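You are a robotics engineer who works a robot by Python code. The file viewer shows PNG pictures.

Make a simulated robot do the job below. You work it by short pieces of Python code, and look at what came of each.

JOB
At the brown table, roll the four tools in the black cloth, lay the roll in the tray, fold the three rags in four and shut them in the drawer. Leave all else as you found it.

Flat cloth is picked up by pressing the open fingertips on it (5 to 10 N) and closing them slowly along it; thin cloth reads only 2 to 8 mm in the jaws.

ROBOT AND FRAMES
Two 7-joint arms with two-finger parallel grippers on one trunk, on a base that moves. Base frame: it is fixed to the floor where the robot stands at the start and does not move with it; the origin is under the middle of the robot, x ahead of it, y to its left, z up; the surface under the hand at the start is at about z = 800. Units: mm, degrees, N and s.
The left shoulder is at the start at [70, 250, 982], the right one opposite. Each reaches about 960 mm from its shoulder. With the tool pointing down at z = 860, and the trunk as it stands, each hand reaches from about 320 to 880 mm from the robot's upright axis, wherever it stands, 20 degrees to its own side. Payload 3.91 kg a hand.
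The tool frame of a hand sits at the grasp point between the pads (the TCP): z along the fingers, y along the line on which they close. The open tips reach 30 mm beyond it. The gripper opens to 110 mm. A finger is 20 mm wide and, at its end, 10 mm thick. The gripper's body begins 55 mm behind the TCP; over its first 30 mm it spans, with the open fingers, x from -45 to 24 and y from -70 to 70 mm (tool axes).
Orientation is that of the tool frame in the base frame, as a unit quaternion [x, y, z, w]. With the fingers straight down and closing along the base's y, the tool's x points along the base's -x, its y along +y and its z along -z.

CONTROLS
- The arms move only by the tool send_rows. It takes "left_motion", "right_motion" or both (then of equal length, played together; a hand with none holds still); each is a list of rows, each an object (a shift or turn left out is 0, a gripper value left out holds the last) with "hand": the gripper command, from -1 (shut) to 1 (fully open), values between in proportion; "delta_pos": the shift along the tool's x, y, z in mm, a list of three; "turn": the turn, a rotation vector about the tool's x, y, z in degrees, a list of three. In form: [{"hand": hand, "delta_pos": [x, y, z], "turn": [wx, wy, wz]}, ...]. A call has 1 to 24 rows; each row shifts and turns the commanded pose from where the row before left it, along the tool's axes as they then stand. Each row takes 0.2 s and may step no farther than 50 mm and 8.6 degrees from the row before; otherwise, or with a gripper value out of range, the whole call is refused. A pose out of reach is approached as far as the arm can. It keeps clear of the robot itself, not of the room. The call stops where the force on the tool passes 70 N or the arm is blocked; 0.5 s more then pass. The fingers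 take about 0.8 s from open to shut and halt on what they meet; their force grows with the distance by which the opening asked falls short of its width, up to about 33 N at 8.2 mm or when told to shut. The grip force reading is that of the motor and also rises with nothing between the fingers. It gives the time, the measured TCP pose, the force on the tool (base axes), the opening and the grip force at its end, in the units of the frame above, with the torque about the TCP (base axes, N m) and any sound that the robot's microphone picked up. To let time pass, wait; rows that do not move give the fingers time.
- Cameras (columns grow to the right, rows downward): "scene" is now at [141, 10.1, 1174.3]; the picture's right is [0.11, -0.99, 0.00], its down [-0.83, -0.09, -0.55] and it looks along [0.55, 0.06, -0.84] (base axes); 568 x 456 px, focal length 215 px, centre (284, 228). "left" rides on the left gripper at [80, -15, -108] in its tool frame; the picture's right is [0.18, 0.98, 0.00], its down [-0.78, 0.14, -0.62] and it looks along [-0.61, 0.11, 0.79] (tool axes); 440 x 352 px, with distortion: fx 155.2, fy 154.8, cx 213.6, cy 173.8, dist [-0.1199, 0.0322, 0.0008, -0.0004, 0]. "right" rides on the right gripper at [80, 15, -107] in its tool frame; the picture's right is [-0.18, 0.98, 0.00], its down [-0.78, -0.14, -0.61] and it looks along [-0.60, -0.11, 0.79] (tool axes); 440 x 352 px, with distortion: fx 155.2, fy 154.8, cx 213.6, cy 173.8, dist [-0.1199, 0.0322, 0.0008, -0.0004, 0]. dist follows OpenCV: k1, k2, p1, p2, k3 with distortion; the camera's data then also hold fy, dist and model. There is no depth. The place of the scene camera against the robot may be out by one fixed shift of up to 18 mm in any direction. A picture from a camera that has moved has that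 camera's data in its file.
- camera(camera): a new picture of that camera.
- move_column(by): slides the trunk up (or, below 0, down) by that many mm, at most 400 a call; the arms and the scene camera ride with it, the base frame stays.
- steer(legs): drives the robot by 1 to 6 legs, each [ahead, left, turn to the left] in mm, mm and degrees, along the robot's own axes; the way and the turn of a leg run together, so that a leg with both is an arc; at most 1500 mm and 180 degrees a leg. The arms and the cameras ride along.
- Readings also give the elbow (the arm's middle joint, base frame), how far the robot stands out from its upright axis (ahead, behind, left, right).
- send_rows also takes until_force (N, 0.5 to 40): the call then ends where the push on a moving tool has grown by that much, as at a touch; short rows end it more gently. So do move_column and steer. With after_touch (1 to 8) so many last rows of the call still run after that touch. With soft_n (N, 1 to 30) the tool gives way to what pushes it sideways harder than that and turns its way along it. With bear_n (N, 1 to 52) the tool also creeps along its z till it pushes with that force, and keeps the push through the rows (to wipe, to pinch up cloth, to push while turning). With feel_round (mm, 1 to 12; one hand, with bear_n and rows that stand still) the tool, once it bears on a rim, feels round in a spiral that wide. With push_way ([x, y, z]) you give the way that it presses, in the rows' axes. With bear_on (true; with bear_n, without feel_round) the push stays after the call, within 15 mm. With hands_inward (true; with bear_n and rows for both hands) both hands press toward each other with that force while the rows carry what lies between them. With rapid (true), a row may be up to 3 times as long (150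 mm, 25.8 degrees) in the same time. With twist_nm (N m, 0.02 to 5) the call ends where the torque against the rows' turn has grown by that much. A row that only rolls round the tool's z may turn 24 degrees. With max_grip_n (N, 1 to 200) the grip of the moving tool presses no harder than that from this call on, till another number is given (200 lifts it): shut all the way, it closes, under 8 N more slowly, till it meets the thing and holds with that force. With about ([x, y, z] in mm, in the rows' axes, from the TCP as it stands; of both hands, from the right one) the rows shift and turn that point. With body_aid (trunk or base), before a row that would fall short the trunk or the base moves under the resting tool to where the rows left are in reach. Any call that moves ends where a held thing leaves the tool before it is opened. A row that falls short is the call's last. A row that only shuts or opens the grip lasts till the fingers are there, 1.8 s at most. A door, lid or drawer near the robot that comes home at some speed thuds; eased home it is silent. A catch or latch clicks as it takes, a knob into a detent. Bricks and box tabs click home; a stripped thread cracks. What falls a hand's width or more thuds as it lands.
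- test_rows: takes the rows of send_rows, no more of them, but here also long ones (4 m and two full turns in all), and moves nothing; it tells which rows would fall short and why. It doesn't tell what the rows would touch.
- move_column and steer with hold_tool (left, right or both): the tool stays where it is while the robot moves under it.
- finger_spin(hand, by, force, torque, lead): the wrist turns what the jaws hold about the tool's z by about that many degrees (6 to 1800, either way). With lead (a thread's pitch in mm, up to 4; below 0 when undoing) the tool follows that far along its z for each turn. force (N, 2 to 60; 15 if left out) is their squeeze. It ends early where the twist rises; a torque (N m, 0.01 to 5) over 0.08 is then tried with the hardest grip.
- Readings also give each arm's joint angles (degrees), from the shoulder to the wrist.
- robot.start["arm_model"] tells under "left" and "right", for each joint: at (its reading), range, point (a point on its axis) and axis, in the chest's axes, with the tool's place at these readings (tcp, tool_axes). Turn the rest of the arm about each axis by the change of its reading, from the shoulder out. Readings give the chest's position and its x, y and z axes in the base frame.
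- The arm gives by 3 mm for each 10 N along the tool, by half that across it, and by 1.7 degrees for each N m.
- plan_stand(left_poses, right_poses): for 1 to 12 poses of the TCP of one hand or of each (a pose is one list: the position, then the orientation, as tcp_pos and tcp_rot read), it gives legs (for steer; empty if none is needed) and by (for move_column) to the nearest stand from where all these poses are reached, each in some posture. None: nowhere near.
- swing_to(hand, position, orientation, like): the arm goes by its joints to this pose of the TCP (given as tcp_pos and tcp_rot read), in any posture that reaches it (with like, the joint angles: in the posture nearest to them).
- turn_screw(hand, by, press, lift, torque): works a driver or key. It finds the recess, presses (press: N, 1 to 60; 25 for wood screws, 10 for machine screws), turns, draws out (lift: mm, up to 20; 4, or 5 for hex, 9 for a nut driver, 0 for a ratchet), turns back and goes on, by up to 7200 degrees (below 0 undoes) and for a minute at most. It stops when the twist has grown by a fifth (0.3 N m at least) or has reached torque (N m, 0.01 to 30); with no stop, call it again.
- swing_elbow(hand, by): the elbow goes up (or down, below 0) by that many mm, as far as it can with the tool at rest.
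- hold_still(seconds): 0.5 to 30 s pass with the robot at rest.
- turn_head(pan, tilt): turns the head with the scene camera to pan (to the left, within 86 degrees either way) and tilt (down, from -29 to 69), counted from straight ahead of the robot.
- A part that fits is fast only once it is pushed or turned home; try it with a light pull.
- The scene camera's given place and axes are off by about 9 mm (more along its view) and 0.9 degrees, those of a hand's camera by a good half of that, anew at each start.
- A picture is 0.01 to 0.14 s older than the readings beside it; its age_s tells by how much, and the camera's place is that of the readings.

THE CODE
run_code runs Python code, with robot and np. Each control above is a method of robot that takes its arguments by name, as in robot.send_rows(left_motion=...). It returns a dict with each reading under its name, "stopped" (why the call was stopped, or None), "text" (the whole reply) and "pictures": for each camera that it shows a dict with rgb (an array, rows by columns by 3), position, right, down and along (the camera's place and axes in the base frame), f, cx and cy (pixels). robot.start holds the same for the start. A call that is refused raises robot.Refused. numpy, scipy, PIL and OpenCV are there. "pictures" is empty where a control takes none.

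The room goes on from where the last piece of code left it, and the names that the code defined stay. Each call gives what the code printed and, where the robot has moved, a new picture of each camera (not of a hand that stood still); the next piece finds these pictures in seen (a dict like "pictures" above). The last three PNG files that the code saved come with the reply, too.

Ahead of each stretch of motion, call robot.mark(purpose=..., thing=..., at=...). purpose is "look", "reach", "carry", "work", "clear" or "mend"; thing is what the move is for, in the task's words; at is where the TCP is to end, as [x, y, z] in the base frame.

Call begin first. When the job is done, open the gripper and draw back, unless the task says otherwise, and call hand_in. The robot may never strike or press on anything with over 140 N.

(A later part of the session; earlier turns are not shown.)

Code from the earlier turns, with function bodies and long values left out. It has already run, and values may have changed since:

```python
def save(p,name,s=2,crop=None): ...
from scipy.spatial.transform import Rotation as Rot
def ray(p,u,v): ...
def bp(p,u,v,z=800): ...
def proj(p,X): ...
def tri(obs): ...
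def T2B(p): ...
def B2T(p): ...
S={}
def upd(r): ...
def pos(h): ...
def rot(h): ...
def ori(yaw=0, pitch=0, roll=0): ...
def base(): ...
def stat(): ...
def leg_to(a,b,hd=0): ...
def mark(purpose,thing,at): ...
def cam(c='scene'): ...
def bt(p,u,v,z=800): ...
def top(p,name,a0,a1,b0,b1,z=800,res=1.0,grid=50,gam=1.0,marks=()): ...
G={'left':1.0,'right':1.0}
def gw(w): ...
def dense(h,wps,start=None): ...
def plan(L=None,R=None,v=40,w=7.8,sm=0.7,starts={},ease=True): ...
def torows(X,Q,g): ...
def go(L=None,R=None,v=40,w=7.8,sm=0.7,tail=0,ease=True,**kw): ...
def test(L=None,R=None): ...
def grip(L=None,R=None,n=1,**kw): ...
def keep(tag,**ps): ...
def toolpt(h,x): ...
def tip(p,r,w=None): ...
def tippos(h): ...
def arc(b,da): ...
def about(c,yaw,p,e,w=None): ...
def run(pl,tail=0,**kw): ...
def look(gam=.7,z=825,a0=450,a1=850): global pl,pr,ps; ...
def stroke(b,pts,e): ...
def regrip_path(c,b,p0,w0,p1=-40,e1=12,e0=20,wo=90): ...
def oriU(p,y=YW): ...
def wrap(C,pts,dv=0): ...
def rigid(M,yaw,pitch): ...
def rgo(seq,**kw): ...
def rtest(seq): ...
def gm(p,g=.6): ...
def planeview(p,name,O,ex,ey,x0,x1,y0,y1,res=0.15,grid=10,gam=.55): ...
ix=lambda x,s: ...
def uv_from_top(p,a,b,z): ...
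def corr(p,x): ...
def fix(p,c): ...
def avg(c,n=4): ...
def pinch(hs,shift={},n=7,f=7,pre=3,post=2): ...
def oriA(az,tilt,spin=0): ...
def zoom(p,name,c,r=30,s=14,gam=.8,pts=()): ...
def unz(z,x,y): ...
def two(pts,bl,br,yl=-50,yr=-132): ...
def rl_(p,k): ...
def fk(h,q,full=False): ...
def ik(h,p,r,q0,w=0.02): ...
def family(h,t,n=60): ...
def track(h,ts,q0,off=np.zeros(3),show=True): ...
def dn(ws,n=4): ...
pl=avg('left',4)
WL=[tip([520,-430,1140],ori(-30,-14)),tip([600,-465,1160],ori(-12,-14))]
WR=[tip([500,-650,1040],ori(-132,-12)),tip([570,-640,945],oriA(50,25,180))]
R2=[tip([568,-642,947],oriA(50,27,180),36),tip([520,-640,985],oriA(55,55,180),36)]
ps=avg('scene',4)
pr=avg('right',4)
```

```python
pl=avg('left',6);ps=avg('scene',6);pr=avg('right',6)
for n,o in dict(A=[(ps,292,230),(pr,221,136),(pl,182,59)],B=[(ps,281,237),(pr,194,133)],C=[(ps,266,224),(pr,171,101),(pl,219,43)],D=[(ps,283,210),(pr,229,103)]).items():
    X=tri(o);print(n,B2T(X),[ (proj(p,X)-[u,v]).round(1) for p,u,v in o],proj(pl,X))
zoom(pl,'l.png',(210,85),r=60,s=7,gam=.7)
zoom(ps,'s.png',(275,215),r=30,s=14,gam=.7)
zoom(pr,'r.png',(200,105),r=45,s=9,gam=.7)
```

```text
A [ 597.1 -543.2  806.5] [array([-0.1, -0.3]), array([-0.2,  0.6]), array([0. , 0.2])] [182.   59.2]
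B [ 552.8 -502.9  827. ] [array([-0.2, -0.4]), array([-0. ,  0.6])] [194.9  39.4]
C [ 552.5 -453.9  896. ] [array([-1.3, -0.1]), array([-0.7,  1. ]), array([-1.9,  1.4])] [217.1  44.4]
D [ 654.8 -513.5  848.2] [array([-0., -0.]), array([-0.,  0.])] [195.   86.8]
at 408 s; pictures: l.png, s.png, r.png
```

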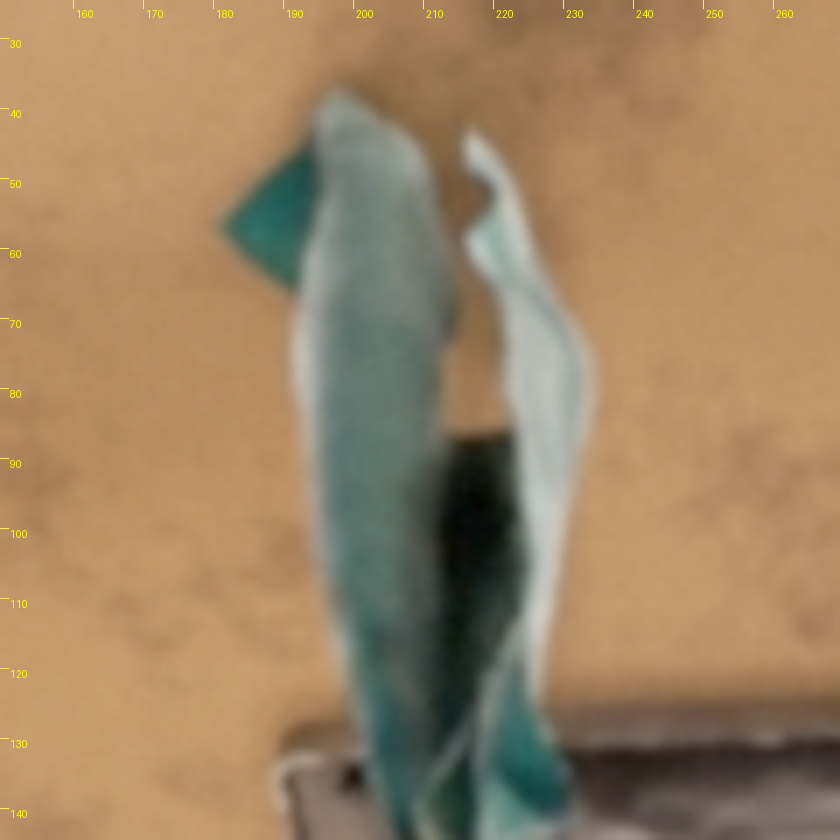

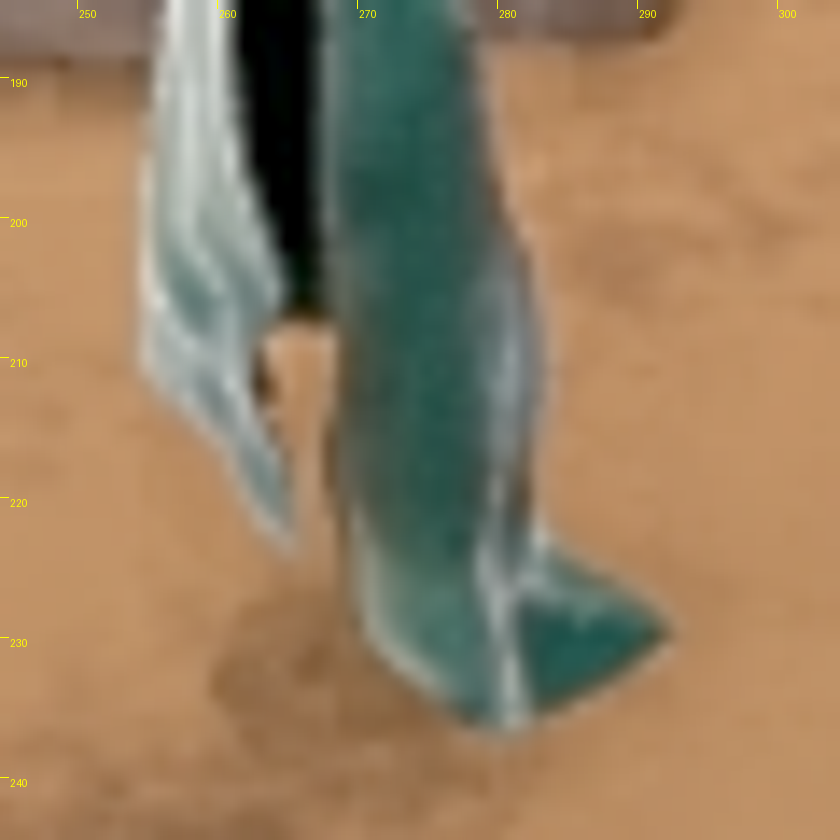

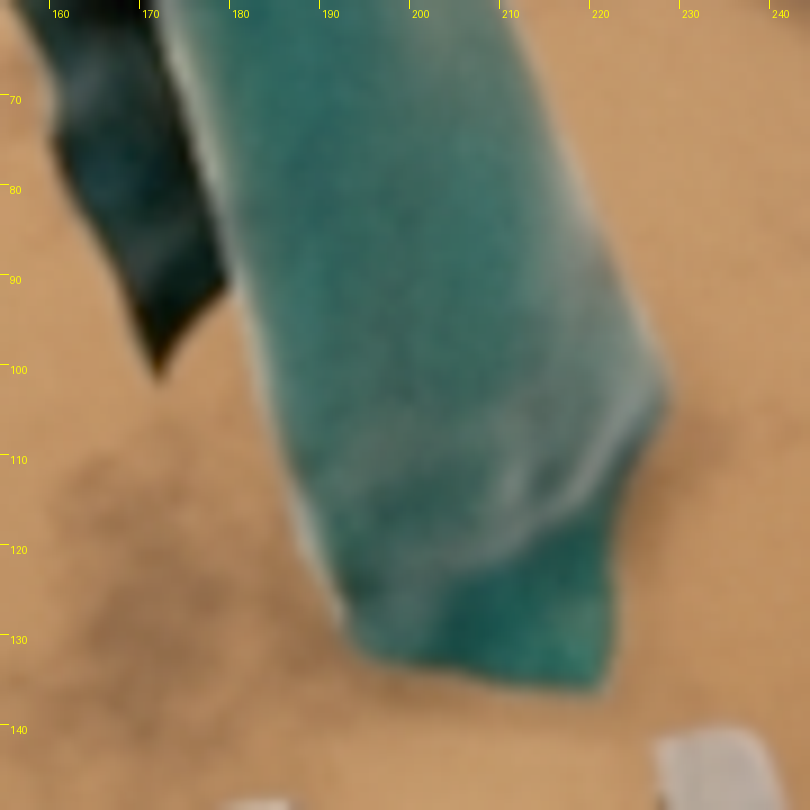

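```python
WL=[tip([600,-466,1163],ori(68,-12))]
test(L=WL)
mark('mend','teal rag',WL[-1][0])
r=go(L=WL,v=20,w=6.5,tail=4)
stat()
pl=avg('left',6);ps=avg('scene',6);pr=avg('right',6)
zoom(pl,'l.png',(210,85),r=60,s=7,gam=.7)
zoom(ps,'s.png',(280,205),r=40,s=11,gam=.7)
zoom(pr,'r.png',(205,100),r=55,s=8,gam=.7)
```

```text
every row is in reach
left p [ 594.  -465.7 1192.2] ypr [ 68.1 -11.7  -0.2] w 1.7 gf 32.8 F [-0.6 -0.  -0.5] q [  97.   21.  -78.   92.   86. -100.  138.] elb [ 426. -129. 1285.]
right p [ 505.9 -659.5 1003.2] ypr [-112.2  -27.8   49.6] w 36.6 gf 0.1 F [-0.7  0.3  0.2] q [  61.   63.  -77.  126. -117.   32.   12.] elb [  219. -1100.  1140.]
t 412.1 stopped None base [ -24.7 -503.1   -0.4] chest z 1232.5 out [670.0, 290.0, 450.0, 670.0]
at 412 s; pictures: scene, left, l.png, s.png, r.png
```

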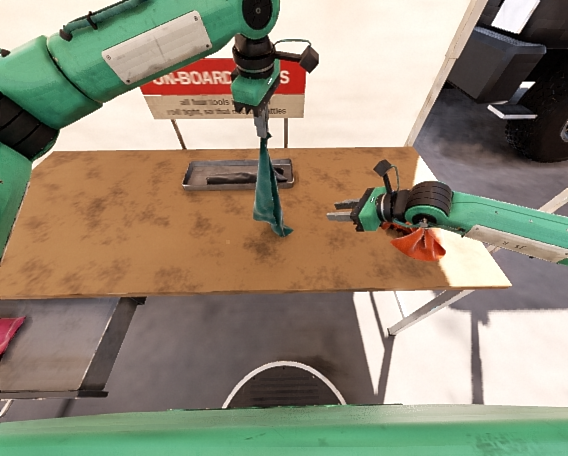

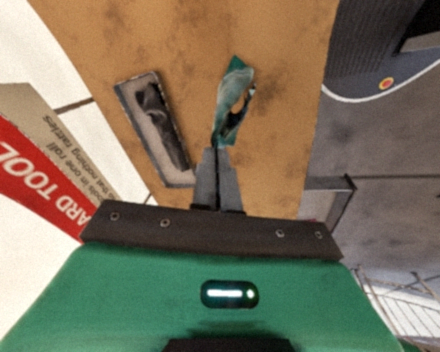

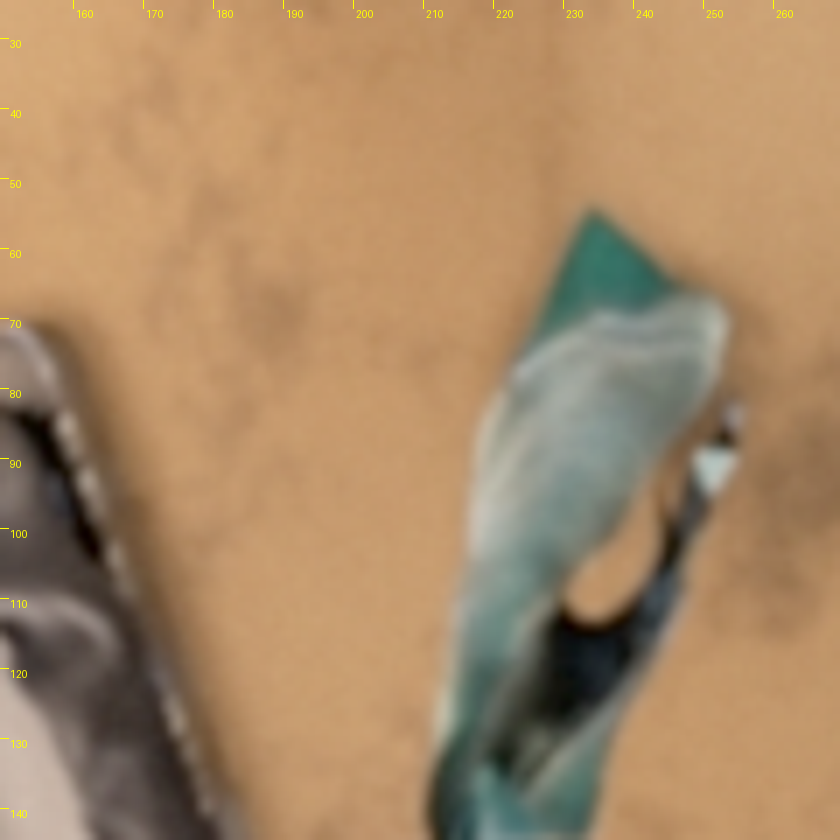

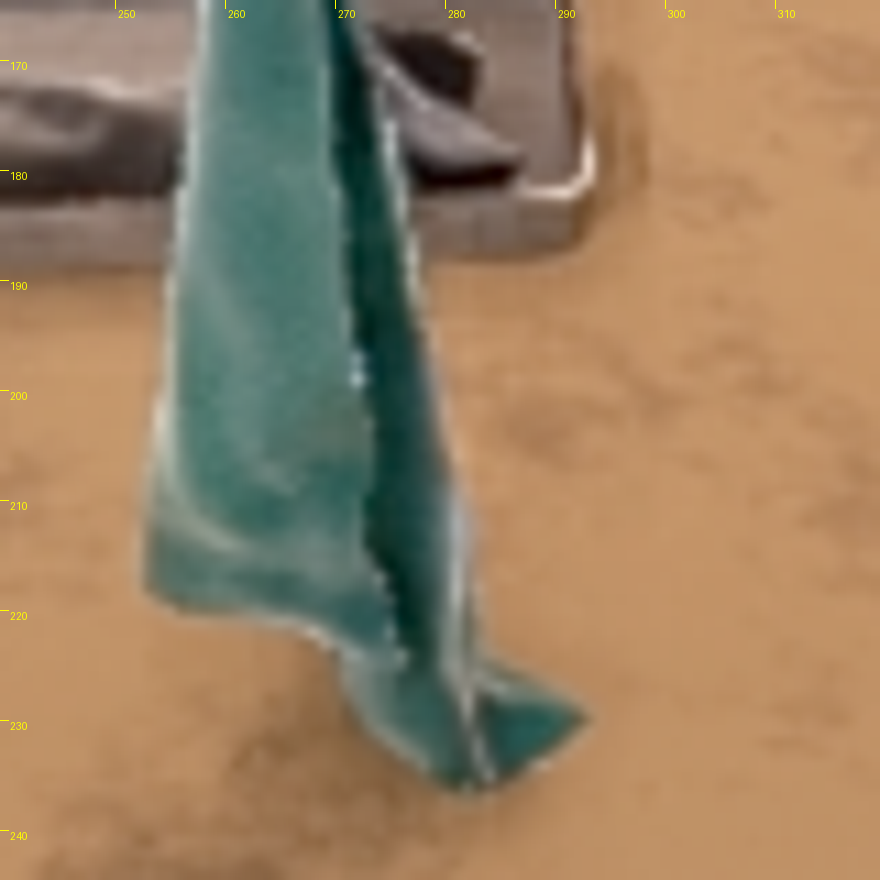

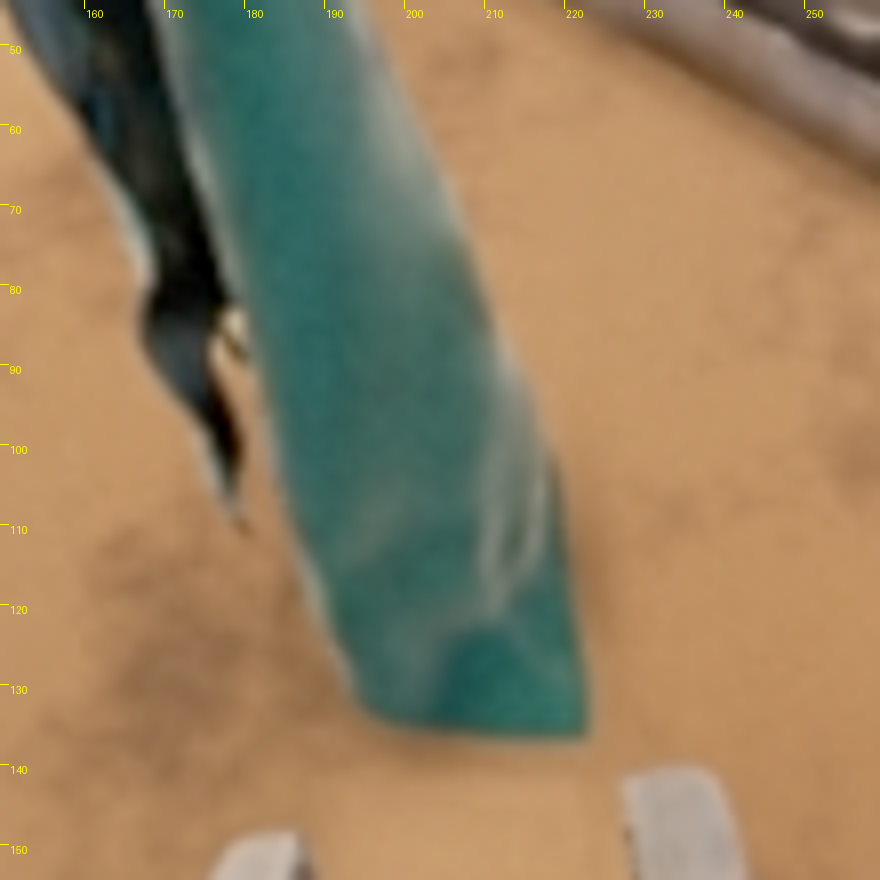

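```python
for n,o in dict(C=[(ps,276.5,225),(pr,180,111),(pl,254.5,82)],k=[(ps,272,211),(pr,167,85),(pl,251,92)],A=[(ps,293,230),(pr,223,137),(pl,234,54)],B=[(ps,282,237),(pr,195,134),(pl,253,68)],back=[(ps,253,219),(pl,238,115)]).items():
    X=tri(o);print(n,B2T(X),[ (proj(p,X)-[u,v]).round(1) for p,u,v in o])
top(pl,'l.png',500,680,-580,-400,900,res=0.25,grid=20,gam=.7)
print(B2T(pl['position']),B2T(pr['position']))
```

```text
C [ 552.5 -489.8  894. ] [array([-0.1, -0.7]), array([0.6, 1.1]), array([0.6, 0.5])]
k [ 559.2 -479.   949.3] [array([ 0.2, -0.5]), array([1.7, 0.3]), array([1.6, 0.9])]
A [ 599.  -550.2  806.4] [array([ 0.8, -0.6]), array([0.4, 0.9]), array([0.5, 2. ])]
B [ 553.2 -510.   828.8] [array([ 0.9, -0.6]), array([0.8, 1. ]), array([0.8, 2.2])]
back [ 603.4 -410.3  863.6] [array([-0.3, -0.1]), array([ 0. , -0.4])]
[ 555.2 -548.7 1294.8] [ 498.8 -706.9 1129.1]
at 412 s; pictures: l.png
```

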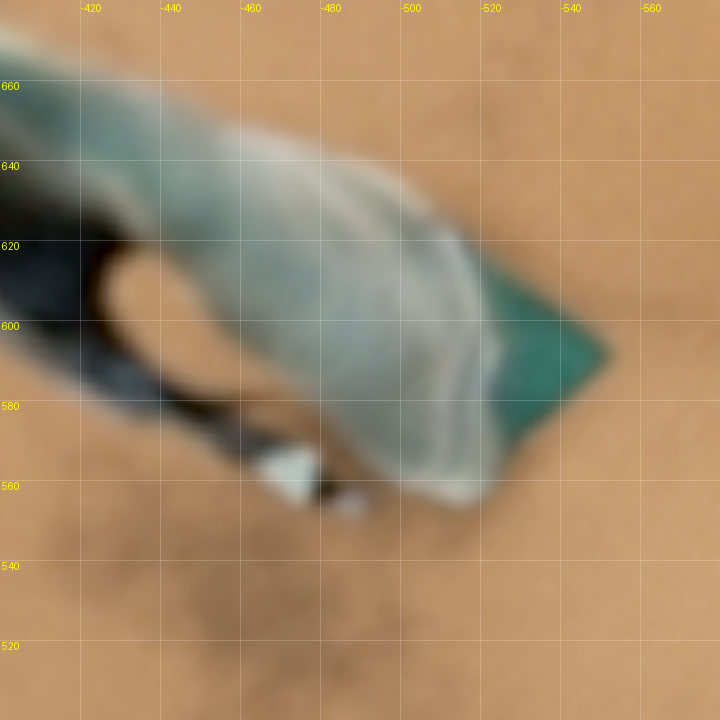

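```python
Rg=oriA(60,74,180);d=Rg.apply([0,0,1]);FT=np.array([559,-470.5,904])
WR=[tip([512,-580,945],oriA(58,66,180),30),tip(FT-55*d,Rg,25)]
test(R=WR+[tip(FT,Rg)])
mark('reach','teal rag',FT-30*d)
r=go(R=WR,v=[26,18],tail=1)
stat()
pl=avg('left',4);ps=avg('scene',4);pr=avg('right',4)
ax=[FT-k*d for k in (55,40,20,0)]
n_=np.array([-.866,.5,0])
pts=[x+s*12*n_ for x in ax for s in(-1,1)]
zoom(pr,'r.png',(205,110),r=55,s=8,gam=.7,pts=pts+[[552.5,-489.8,894]])
zoom(pl,'l.png',(245,80),r=40,s=10,gam=.7,pts=pts+[[552.5,-489.8,894]])
zoom(ps,'s.png',(280,215),r=30,s=12,gam=.7,pts=ax+[[552.5,-489.8,894]])
```

```text
every row is in reach
left p [ 593.7 -465.3 1192.3] ypr [ 68.  -11.6  -0.2] w 1.7 gf 33.1 F [-0.7 -0.3 -0.4] q [  97.   21.  -78.   92.   86. -101.  138.] elb [ 426. -129. 1285.]
right p [ 517.4 -540.5  927.1] ypr [-98.7 -28.7  71.7] w 26.5 gf 0.0 F [-0.8  0.2  0.4] q [  42.   45.  -72.  113. -144.   13.   17.] elb [  246. -1022.  1015.]
t 414.3 stopped None base [ -24.7 -503.1   -0.4] chest z 1232.2 out [670.0, 290.0, 450.0, 600.0]
at 414 s; pictures: scene, right, r.png, l.png, s.png
```

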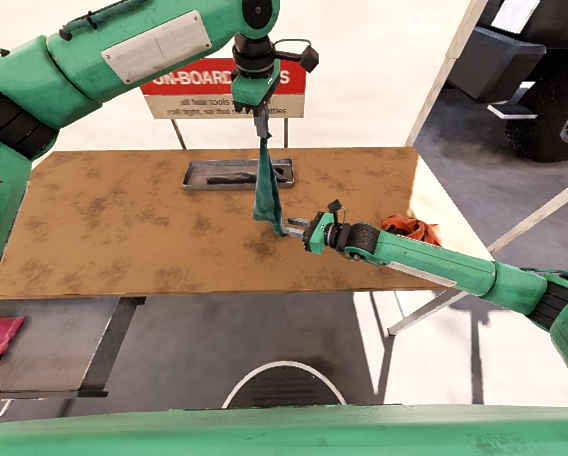

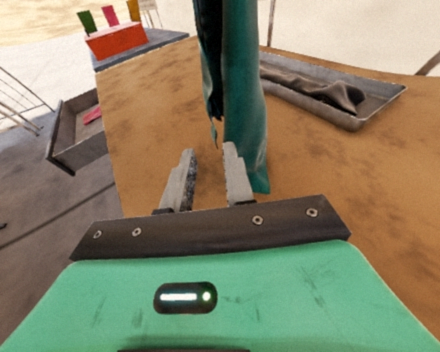

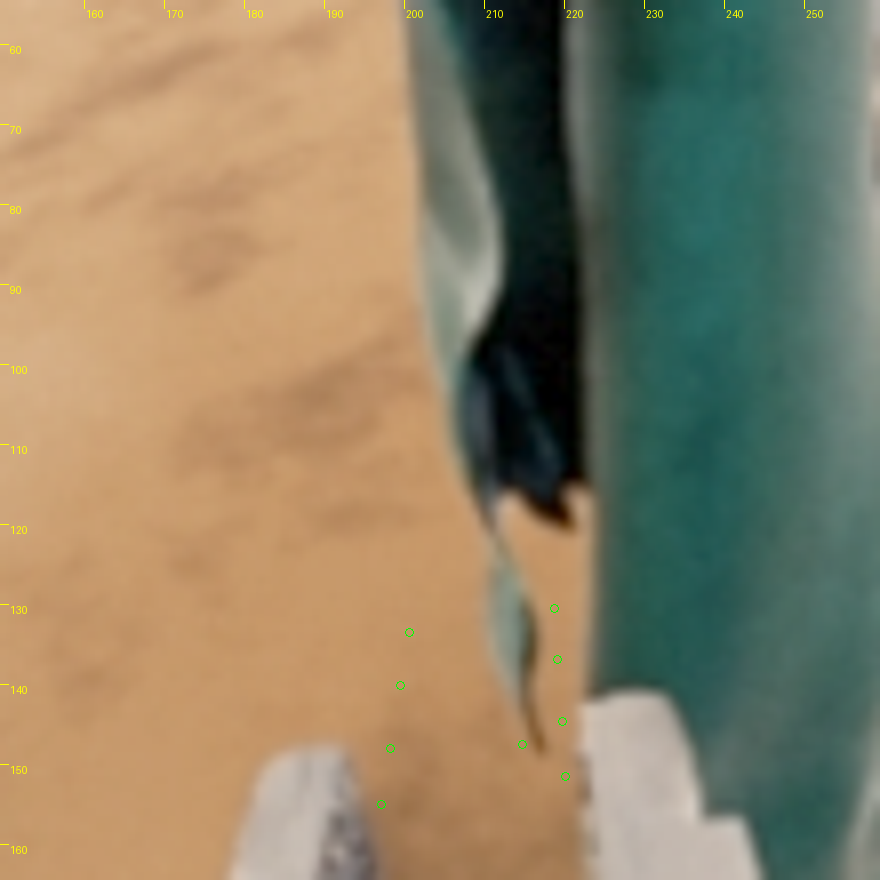

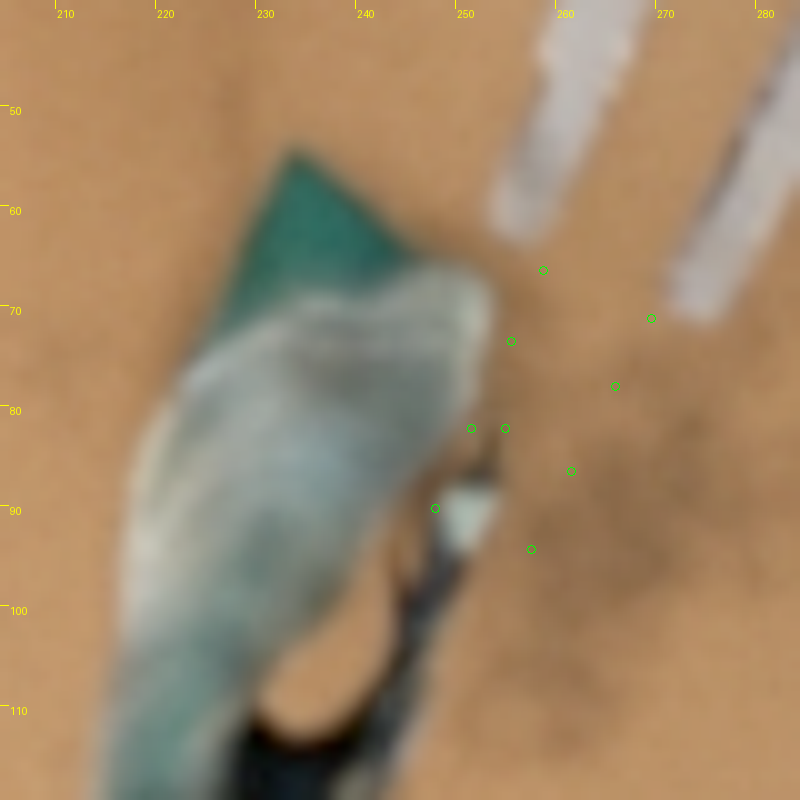

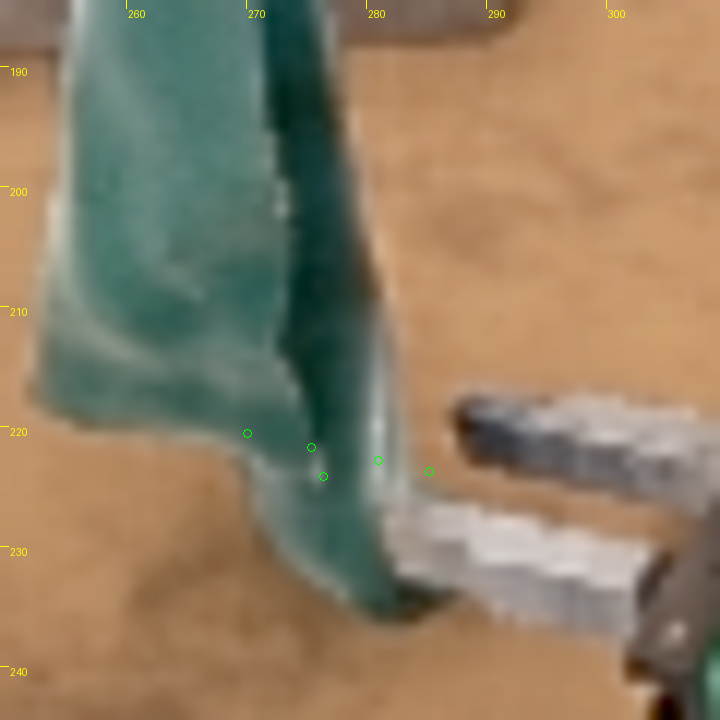

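```python
FT=np.array([561,-470.5,911])
r=go(R=[tip(FT-35*d,Rg,26),tip(FT,Rg,26)],v=[12,12],tail=1)
pr0=avg('right',2)
grip(R=0,n=3);grip(R=0,n=1)
stat()
pl=avg('left',4);ps=avg('scene',4);pr=avg('right',4)
zoom(pr0,'r0.png',(205,120),r=55,s=7,gam=.7)
zoom(pr,'r.png',(205,120),r=55,s=7,gam=.7)
zoom(ps,'s.png',(280,215),r=30,s=12,gam=.7)
```

```text
left p [ 594.1 -465.2 1192.4] ypr [ 68.  -11.6  -0.2] w 1.7 gf 32.8 F [-0.7 -0.3 -0.4] q [  97.   21.  -78.   92.   86. -101.  138.] elb [ 426. -129. 1285.]
right p [ 547.9 -495.6  919.4] ypr [-99.3 -28.4  71.8] w 2.0 gf 13.6 F [-0.7  0.1  0.4] q [  44.   37.  -72.  106. -142.   15.   15.] elb [ 276. -979.  997.]
t 423.0 stopped None base [ -24.7 -503.1   -0.4] chest z 1232.2 out [670.0, 290.0, 450.0, 550.0]
at 423 s; pictures: scene, right, r0.png, r.png, s.png
```

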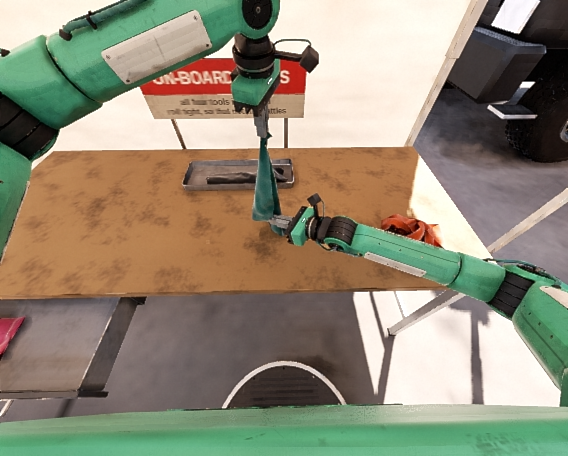

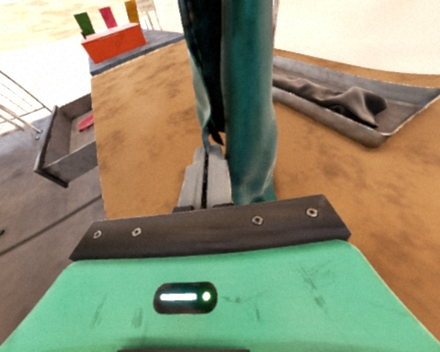

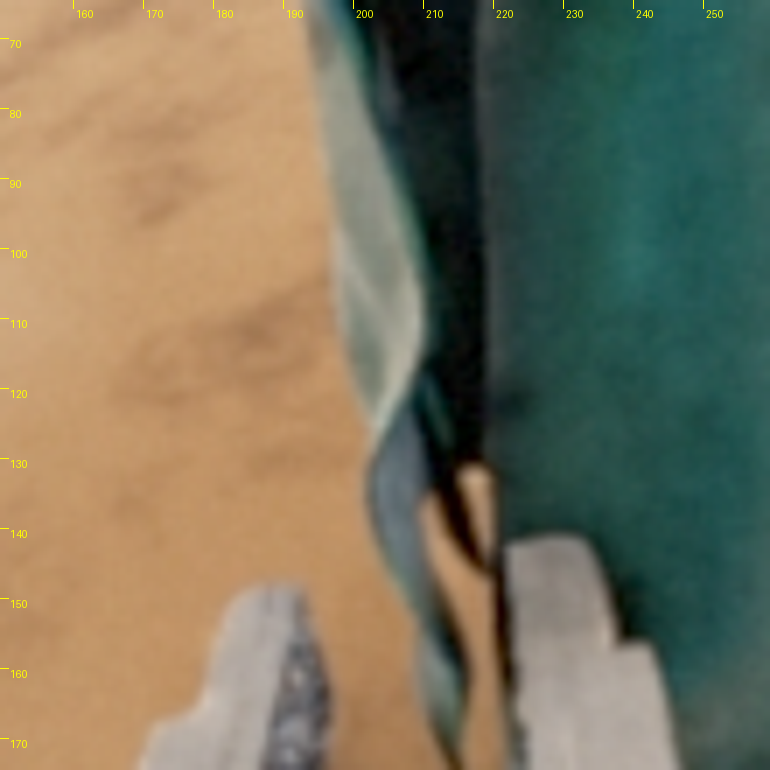

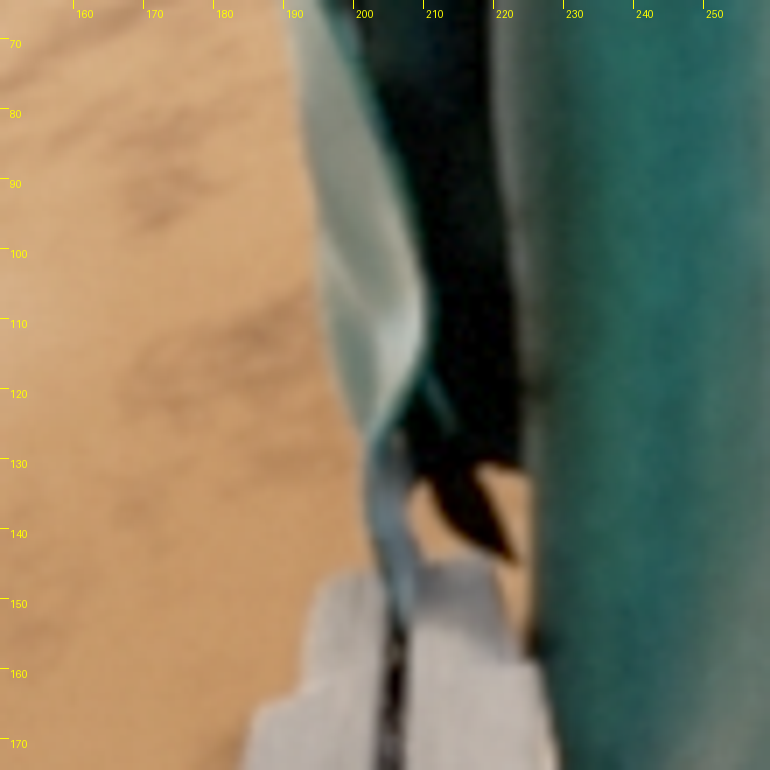

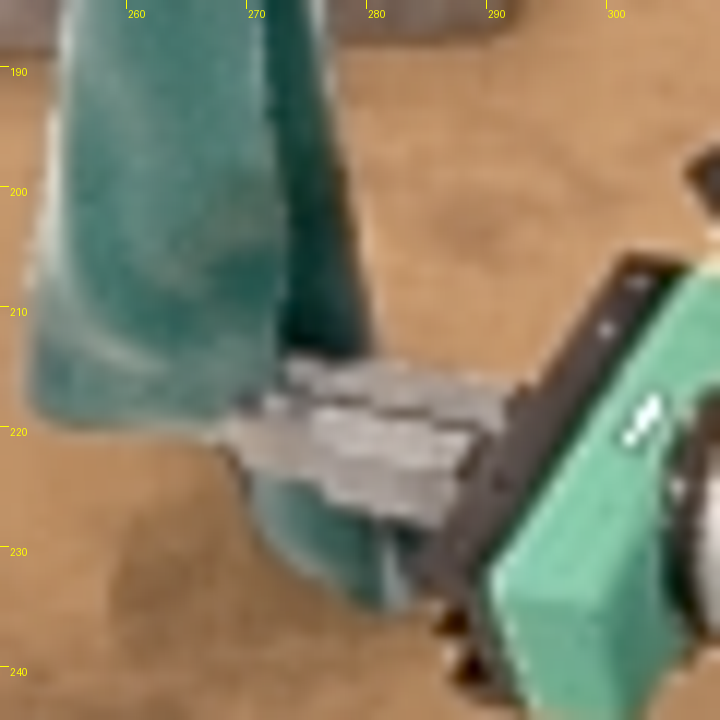

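```python
print(gw(0),G)
G['right']=-1.0
upd(robot.send_rows(right_motion=[{'hand':-1.0}]))
WL=[tip([612,-445,1152],ori(68,-11)),tip([640,-410,1132],ori(70,-9)),tip([680,-385,1112],ori(72,-6))]
WR=[tip([555,-560,942],oriA(62,56,180)),tip([605,-628,1022],oriA(64,30,180)),tip([680,-635,1112],ori(-115,-6))]
test(L=WL,R=WR)
mark('work','teal rag',WR[-1][0])
r=go(L=WL,R=WR,v=[20,24,20],tail=3)
stat()
ps=avg('scene',4);pl=avg('left',4);pr=avg('right',4)
planeview(ps,'v.png',[680,0,0],[0,-1,0],[0,0,1],300,720,760,1160,res=0.5,grid=20,gam=.7)
zoom(pr,'r.png',(200,90),r=85,s=5,gam=.7);zoom(pl,'l.png',(220,90),r=85,s=5,gam=.7)
```

```text
-1.0 {'left': -1.0, 'right': -1.0}
every row is in reach
left p [ 675.8 -385.3 1142.3] ypr [72.1 -6.2 -0.1] w 1.7 gf 33.1 F [-0.8 -1.1 -0.2] q [ 93.  25. -80.  78.  85. -98. 125.] elb [ 419. -105. 1256.]
right p [ 674.7 -635.2 1142. ] ypr [-115.2   -6.4    0.1] w 2.0 gf 13.9 F [-0.5  1.  -0.7] q [102.  26. -94.  78. -84.  89. -13.] elb [ 403. -914. 1309.]
t 428.2 stopped None base [ -24.7 -503.1   -0.4] chest z 1231.2 out [760.0, 290.0, 480.0, 480.0]
at 430 s; pictures: scene, right, left, v.png, r.png, l.png
```

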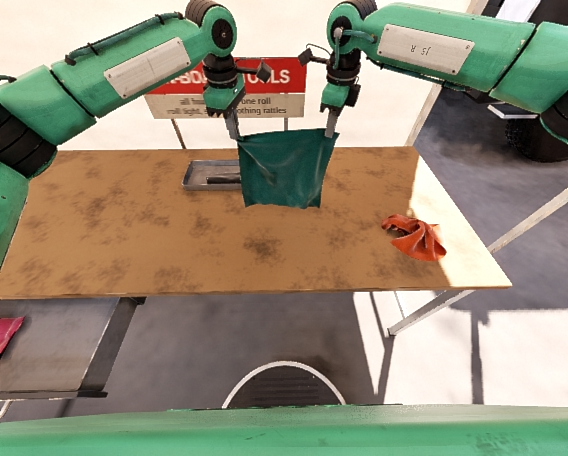

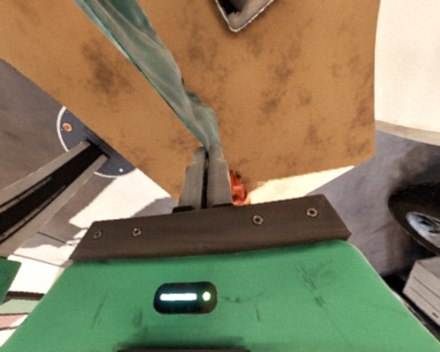

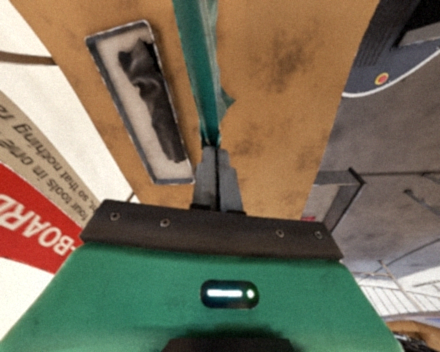

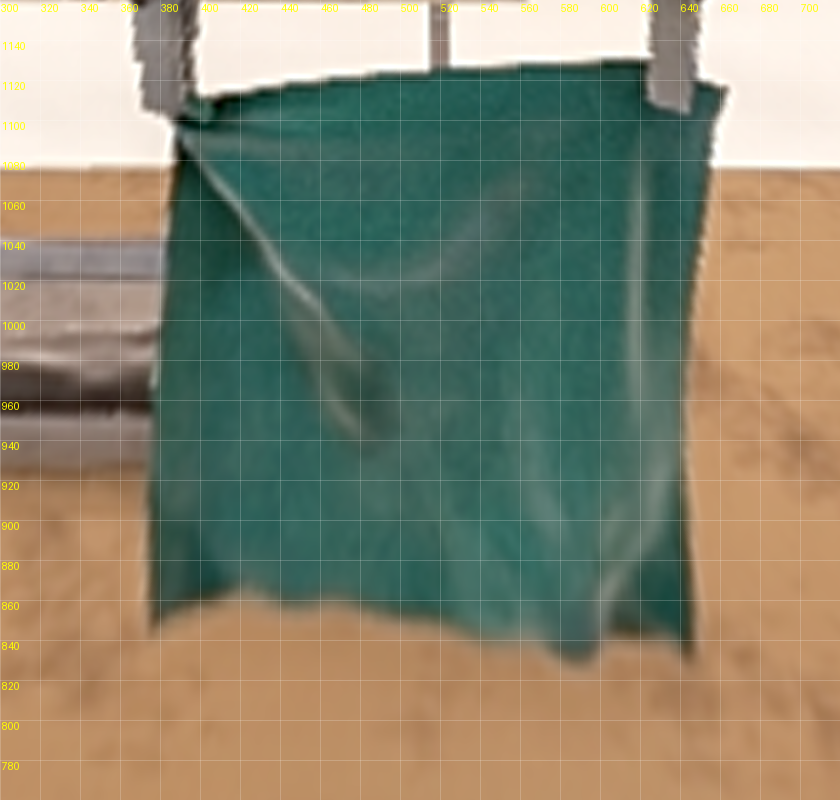

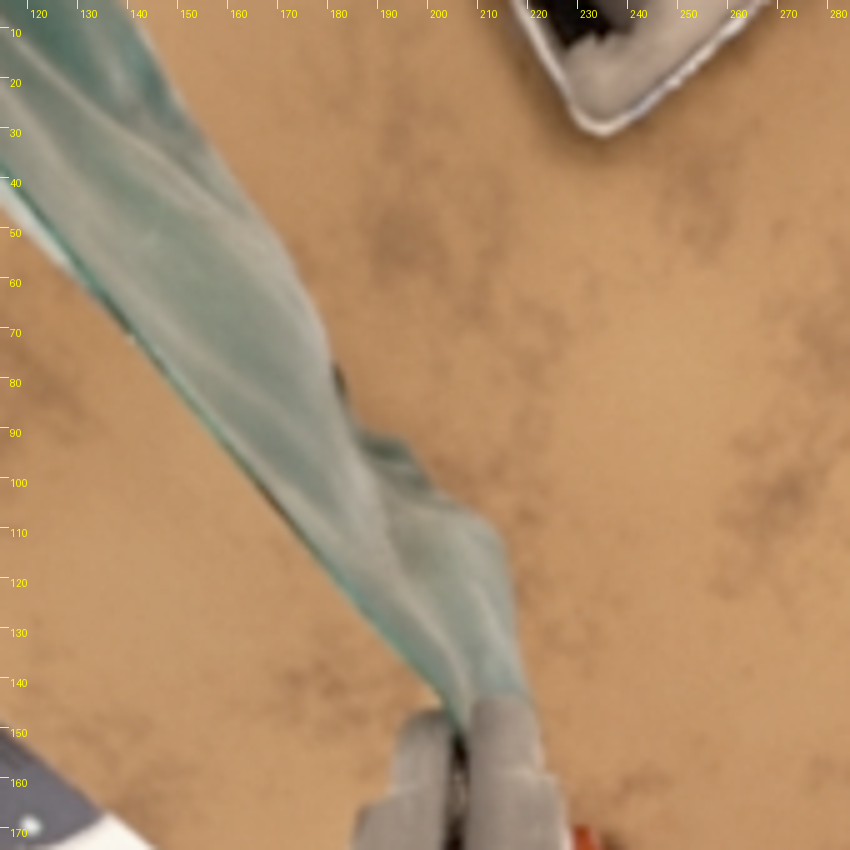

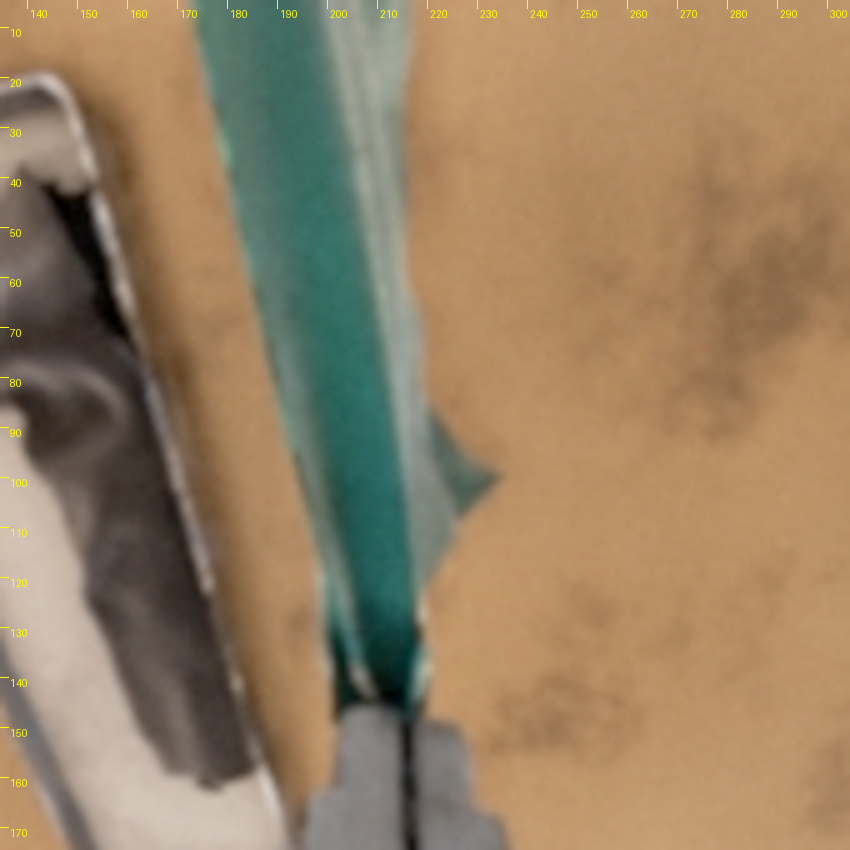

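```python
pp=[(560,0,1112,-10),(478,0,1104,-12),(480,-4,1078,-11),(520,-16,1056,-8),(565,-28,1030,-5),(650,-34,950,0),(735,-34,866,4)]
WL=[tip([a,-385+d,z],ori(72,p)) for a,d,z,p in pp];WR=[tip([a,-635+d,z-8],ori(-112,p)) for a,d,z,p in pp]
test(L=WL,R=WR)
mark('work','teal rag',WL[-1][0])
r=go(L=WL,R=WR,v=[26,20,12,18,22,26,24],tail=1)
stat()
ps=avg('scene',4);pl=avg('left',4);pr=avg('right',4)
mk=[tippos('left'),tippos('right')]
top(ps,'t.png',460,800,-760,-340,802,res=0.45,grid=20,gam=.7,marks=mk)
top(pr,'r.png',460,800,-760,-340,802,res=0.6,grid=20,gam=.7,marks=mk)
top(pl,'l.png',460,800,-760,-340,802,res=0.6,grid=20,gam=.7,marks=mk)
```

```text
every row is in reach
left p [ 736.8 -418.8  896. ] ypr [71.6  4.1  0.3] w 1.7 gf 32.8 F [-0.6 -1.  -0.1] q [ 77.   8. -86.  44.  81. -86. 108.] elb [ 437. -219. 1143.]
right p [ 736.6 -670.4  888.3] ypr [-111.9    4.1   -0.3] w 2.0 gf 13.9 F [-0.6  0.9 -0.7] q [  82.   15. -101.   48.  -85.   79.  -36.] elb [ 430. -843. 1175.]
t 437.0 stopped None base [ -24.7 -503.1   -0.4] chest z 1231.8 out [840.0, 290.0, 360.0, 420.0]
at 437 s; pictures: scene, right, left, t.png, r.png, l.png
```

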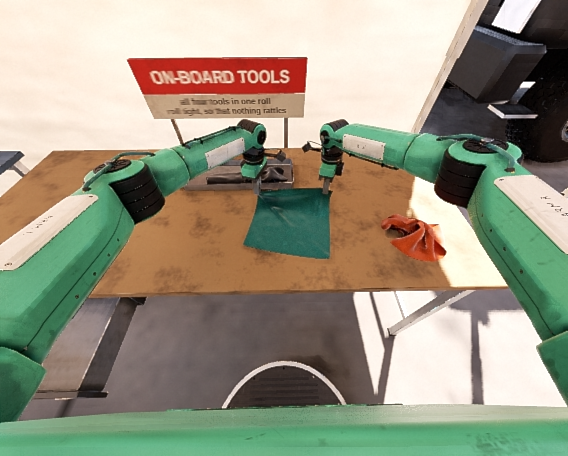

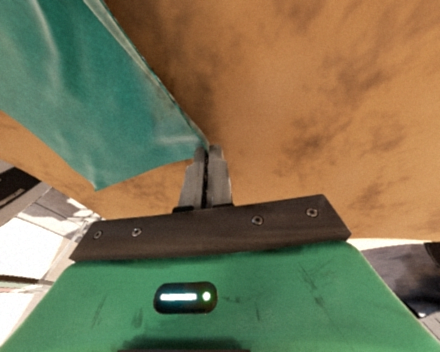

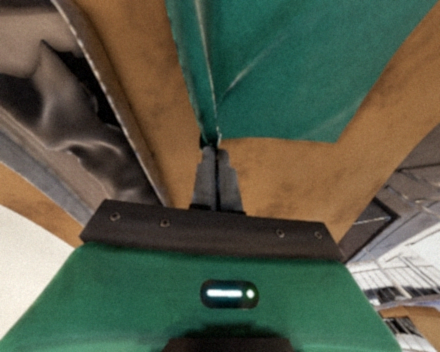

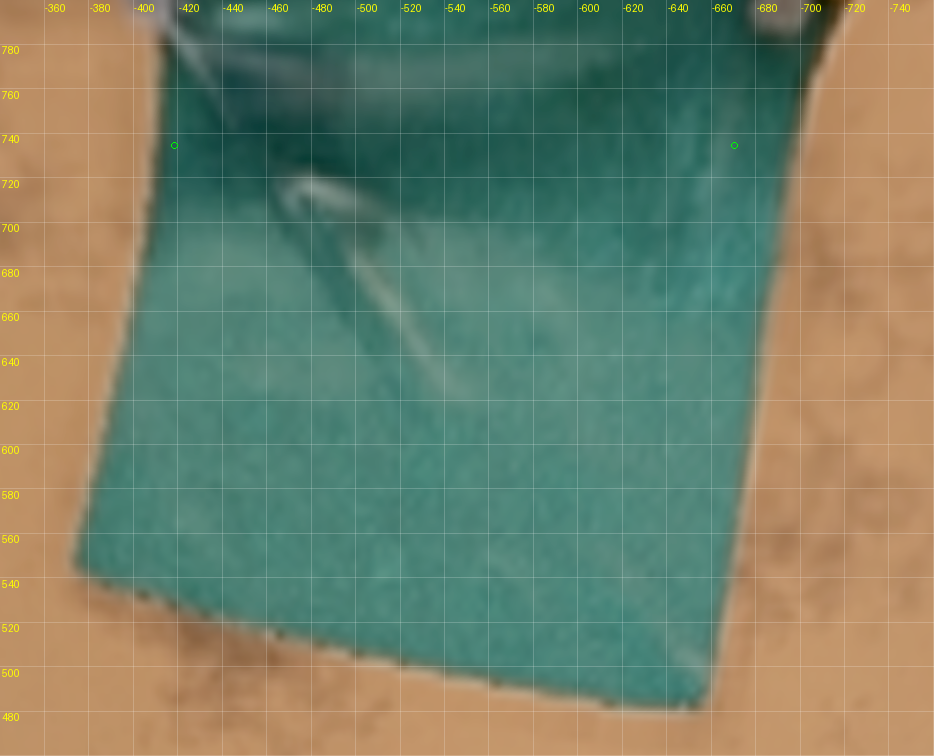

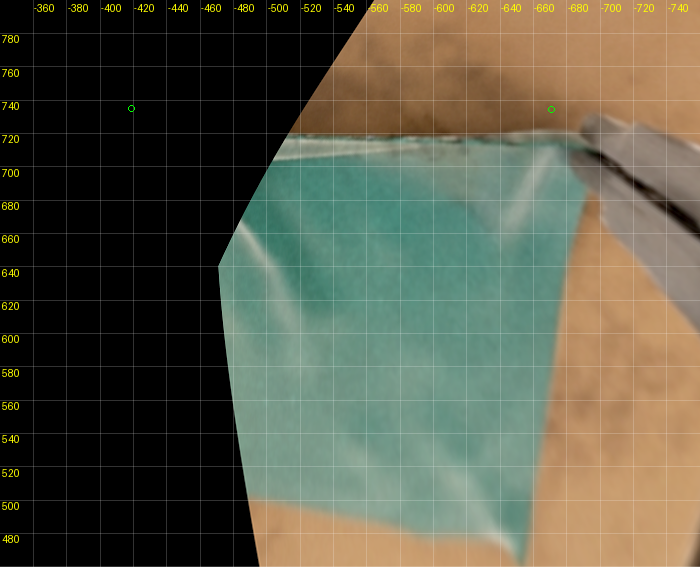

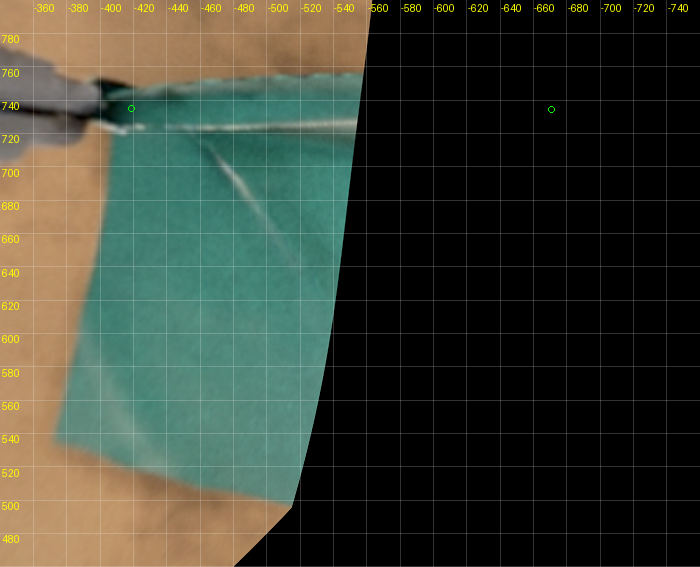

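```python
Rz=lambda k: Rot.from_euler('z',k,degrees=True)
pl_=[(712,-424,885,-4,-5),(654,-413,886,-18,-10),(595,-401,856,-34,-11),(556,-394,817,-45,-11)]
pr_=[(660,-666,883,-4,-5),(598,-654,884,-18,-10),(539,-642,855,-34,-11),(502,-636,816,-45,-11)]
WL=[tip([a,b,z],Rz(k)*ori(76,p)) for a,b,z,p,k in pl_];WR=[tip([a,b,z],Rz(k)*ori(-103,p)) for a,b,z,p,k in pr_]
test(L=WL,R=WR)
for x in track('left',WL,S['left_joint angles']): print(x)
for x in track('right',WR,S['right_joint angles']): print(x)
```

```text
every row is in reach
(0, 34, array([ 77.,  16., -86.,  63.,  76., -81., 119.]))
(0, 41, array([ 74.,  28., -87.,  90.,  61., -74., 131.]))
(0, 29, array([ 60.,  37., -83., 109.,  33., -71., 143.]))
(0, 29, array([ 40.,  39., -73., 114.,   8., -69., 143.]))
(0, 42, array([  86.,   29., -102.,   80.,  -95.,   73.,  -20.]))
(0, 42, array([  85.,   35., -104.,  102., -117.,   72.,    7.]))
(0, 22, array([  86.,   32., -118.,  117., -142.,   75.,   36.]))
(0, 4, array([  82.,   26., -127.,  119., -160.,   84.,   51.]))
at 437 s; pictures: scene
```

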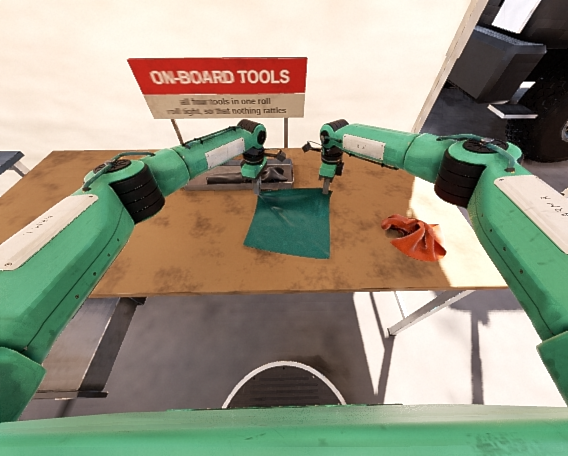

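```python
WR[-1]=tip([502,-636,816],Rz(-11)*ori(-103,-42))
mark('work','teal rag',WL[-1][0])
r=go(L=WL,R=WR,v=[22,24,22,14],tail=1)
stat()
ps=avg('scene',4);pl=avg('left',4);pr=avg('right',4)
mk=[tippos('left'),tippos('right')];print(mk)
top(ps,'t.png',440,740,-720,-340,803,res=0.45,grid=20,gam=.7,marks=mk)
top(pr,'r.png',440,700,-720,-480,803,res=0.4,grid=20,gam=.7,marks=mk)
top(pl,'l.png',480,740,-580,-340,803,res=0.4,grid=20,gam=.7,marks=mk)
```

```text
left p [ 534.9 -391.3  837.9] ypr [ 60.8 -44.2 -10.9] w 1.5 gf 33.2 F [-0.8  0.  -0.2] q [ 53.  40. -90. 115.   9. -68. 156.] elb [ 307.  -13. 1041.]
right p [ 481.5 -630.1  839.6] ypr [-117.7  -40.9   -9.4] w 2.0 gf 13.8 F [-0.4  0.3 -0.1] q [  77.   30. -119.  120. -159.   84.   43.] elb [ 387. -941. 1141.]
t 441.4 stopped None base [ -24.7 -503.1   -0.4] chest z 1231.6 out [590.0, 290.0, 560.0, 520.0]
[array([ 555.8, -395.4,  816.8]), array([ 501.1, -633.8,  817.2])]
at 441 s; pictures: scene, right, left, t.png, r.png, l.png
```

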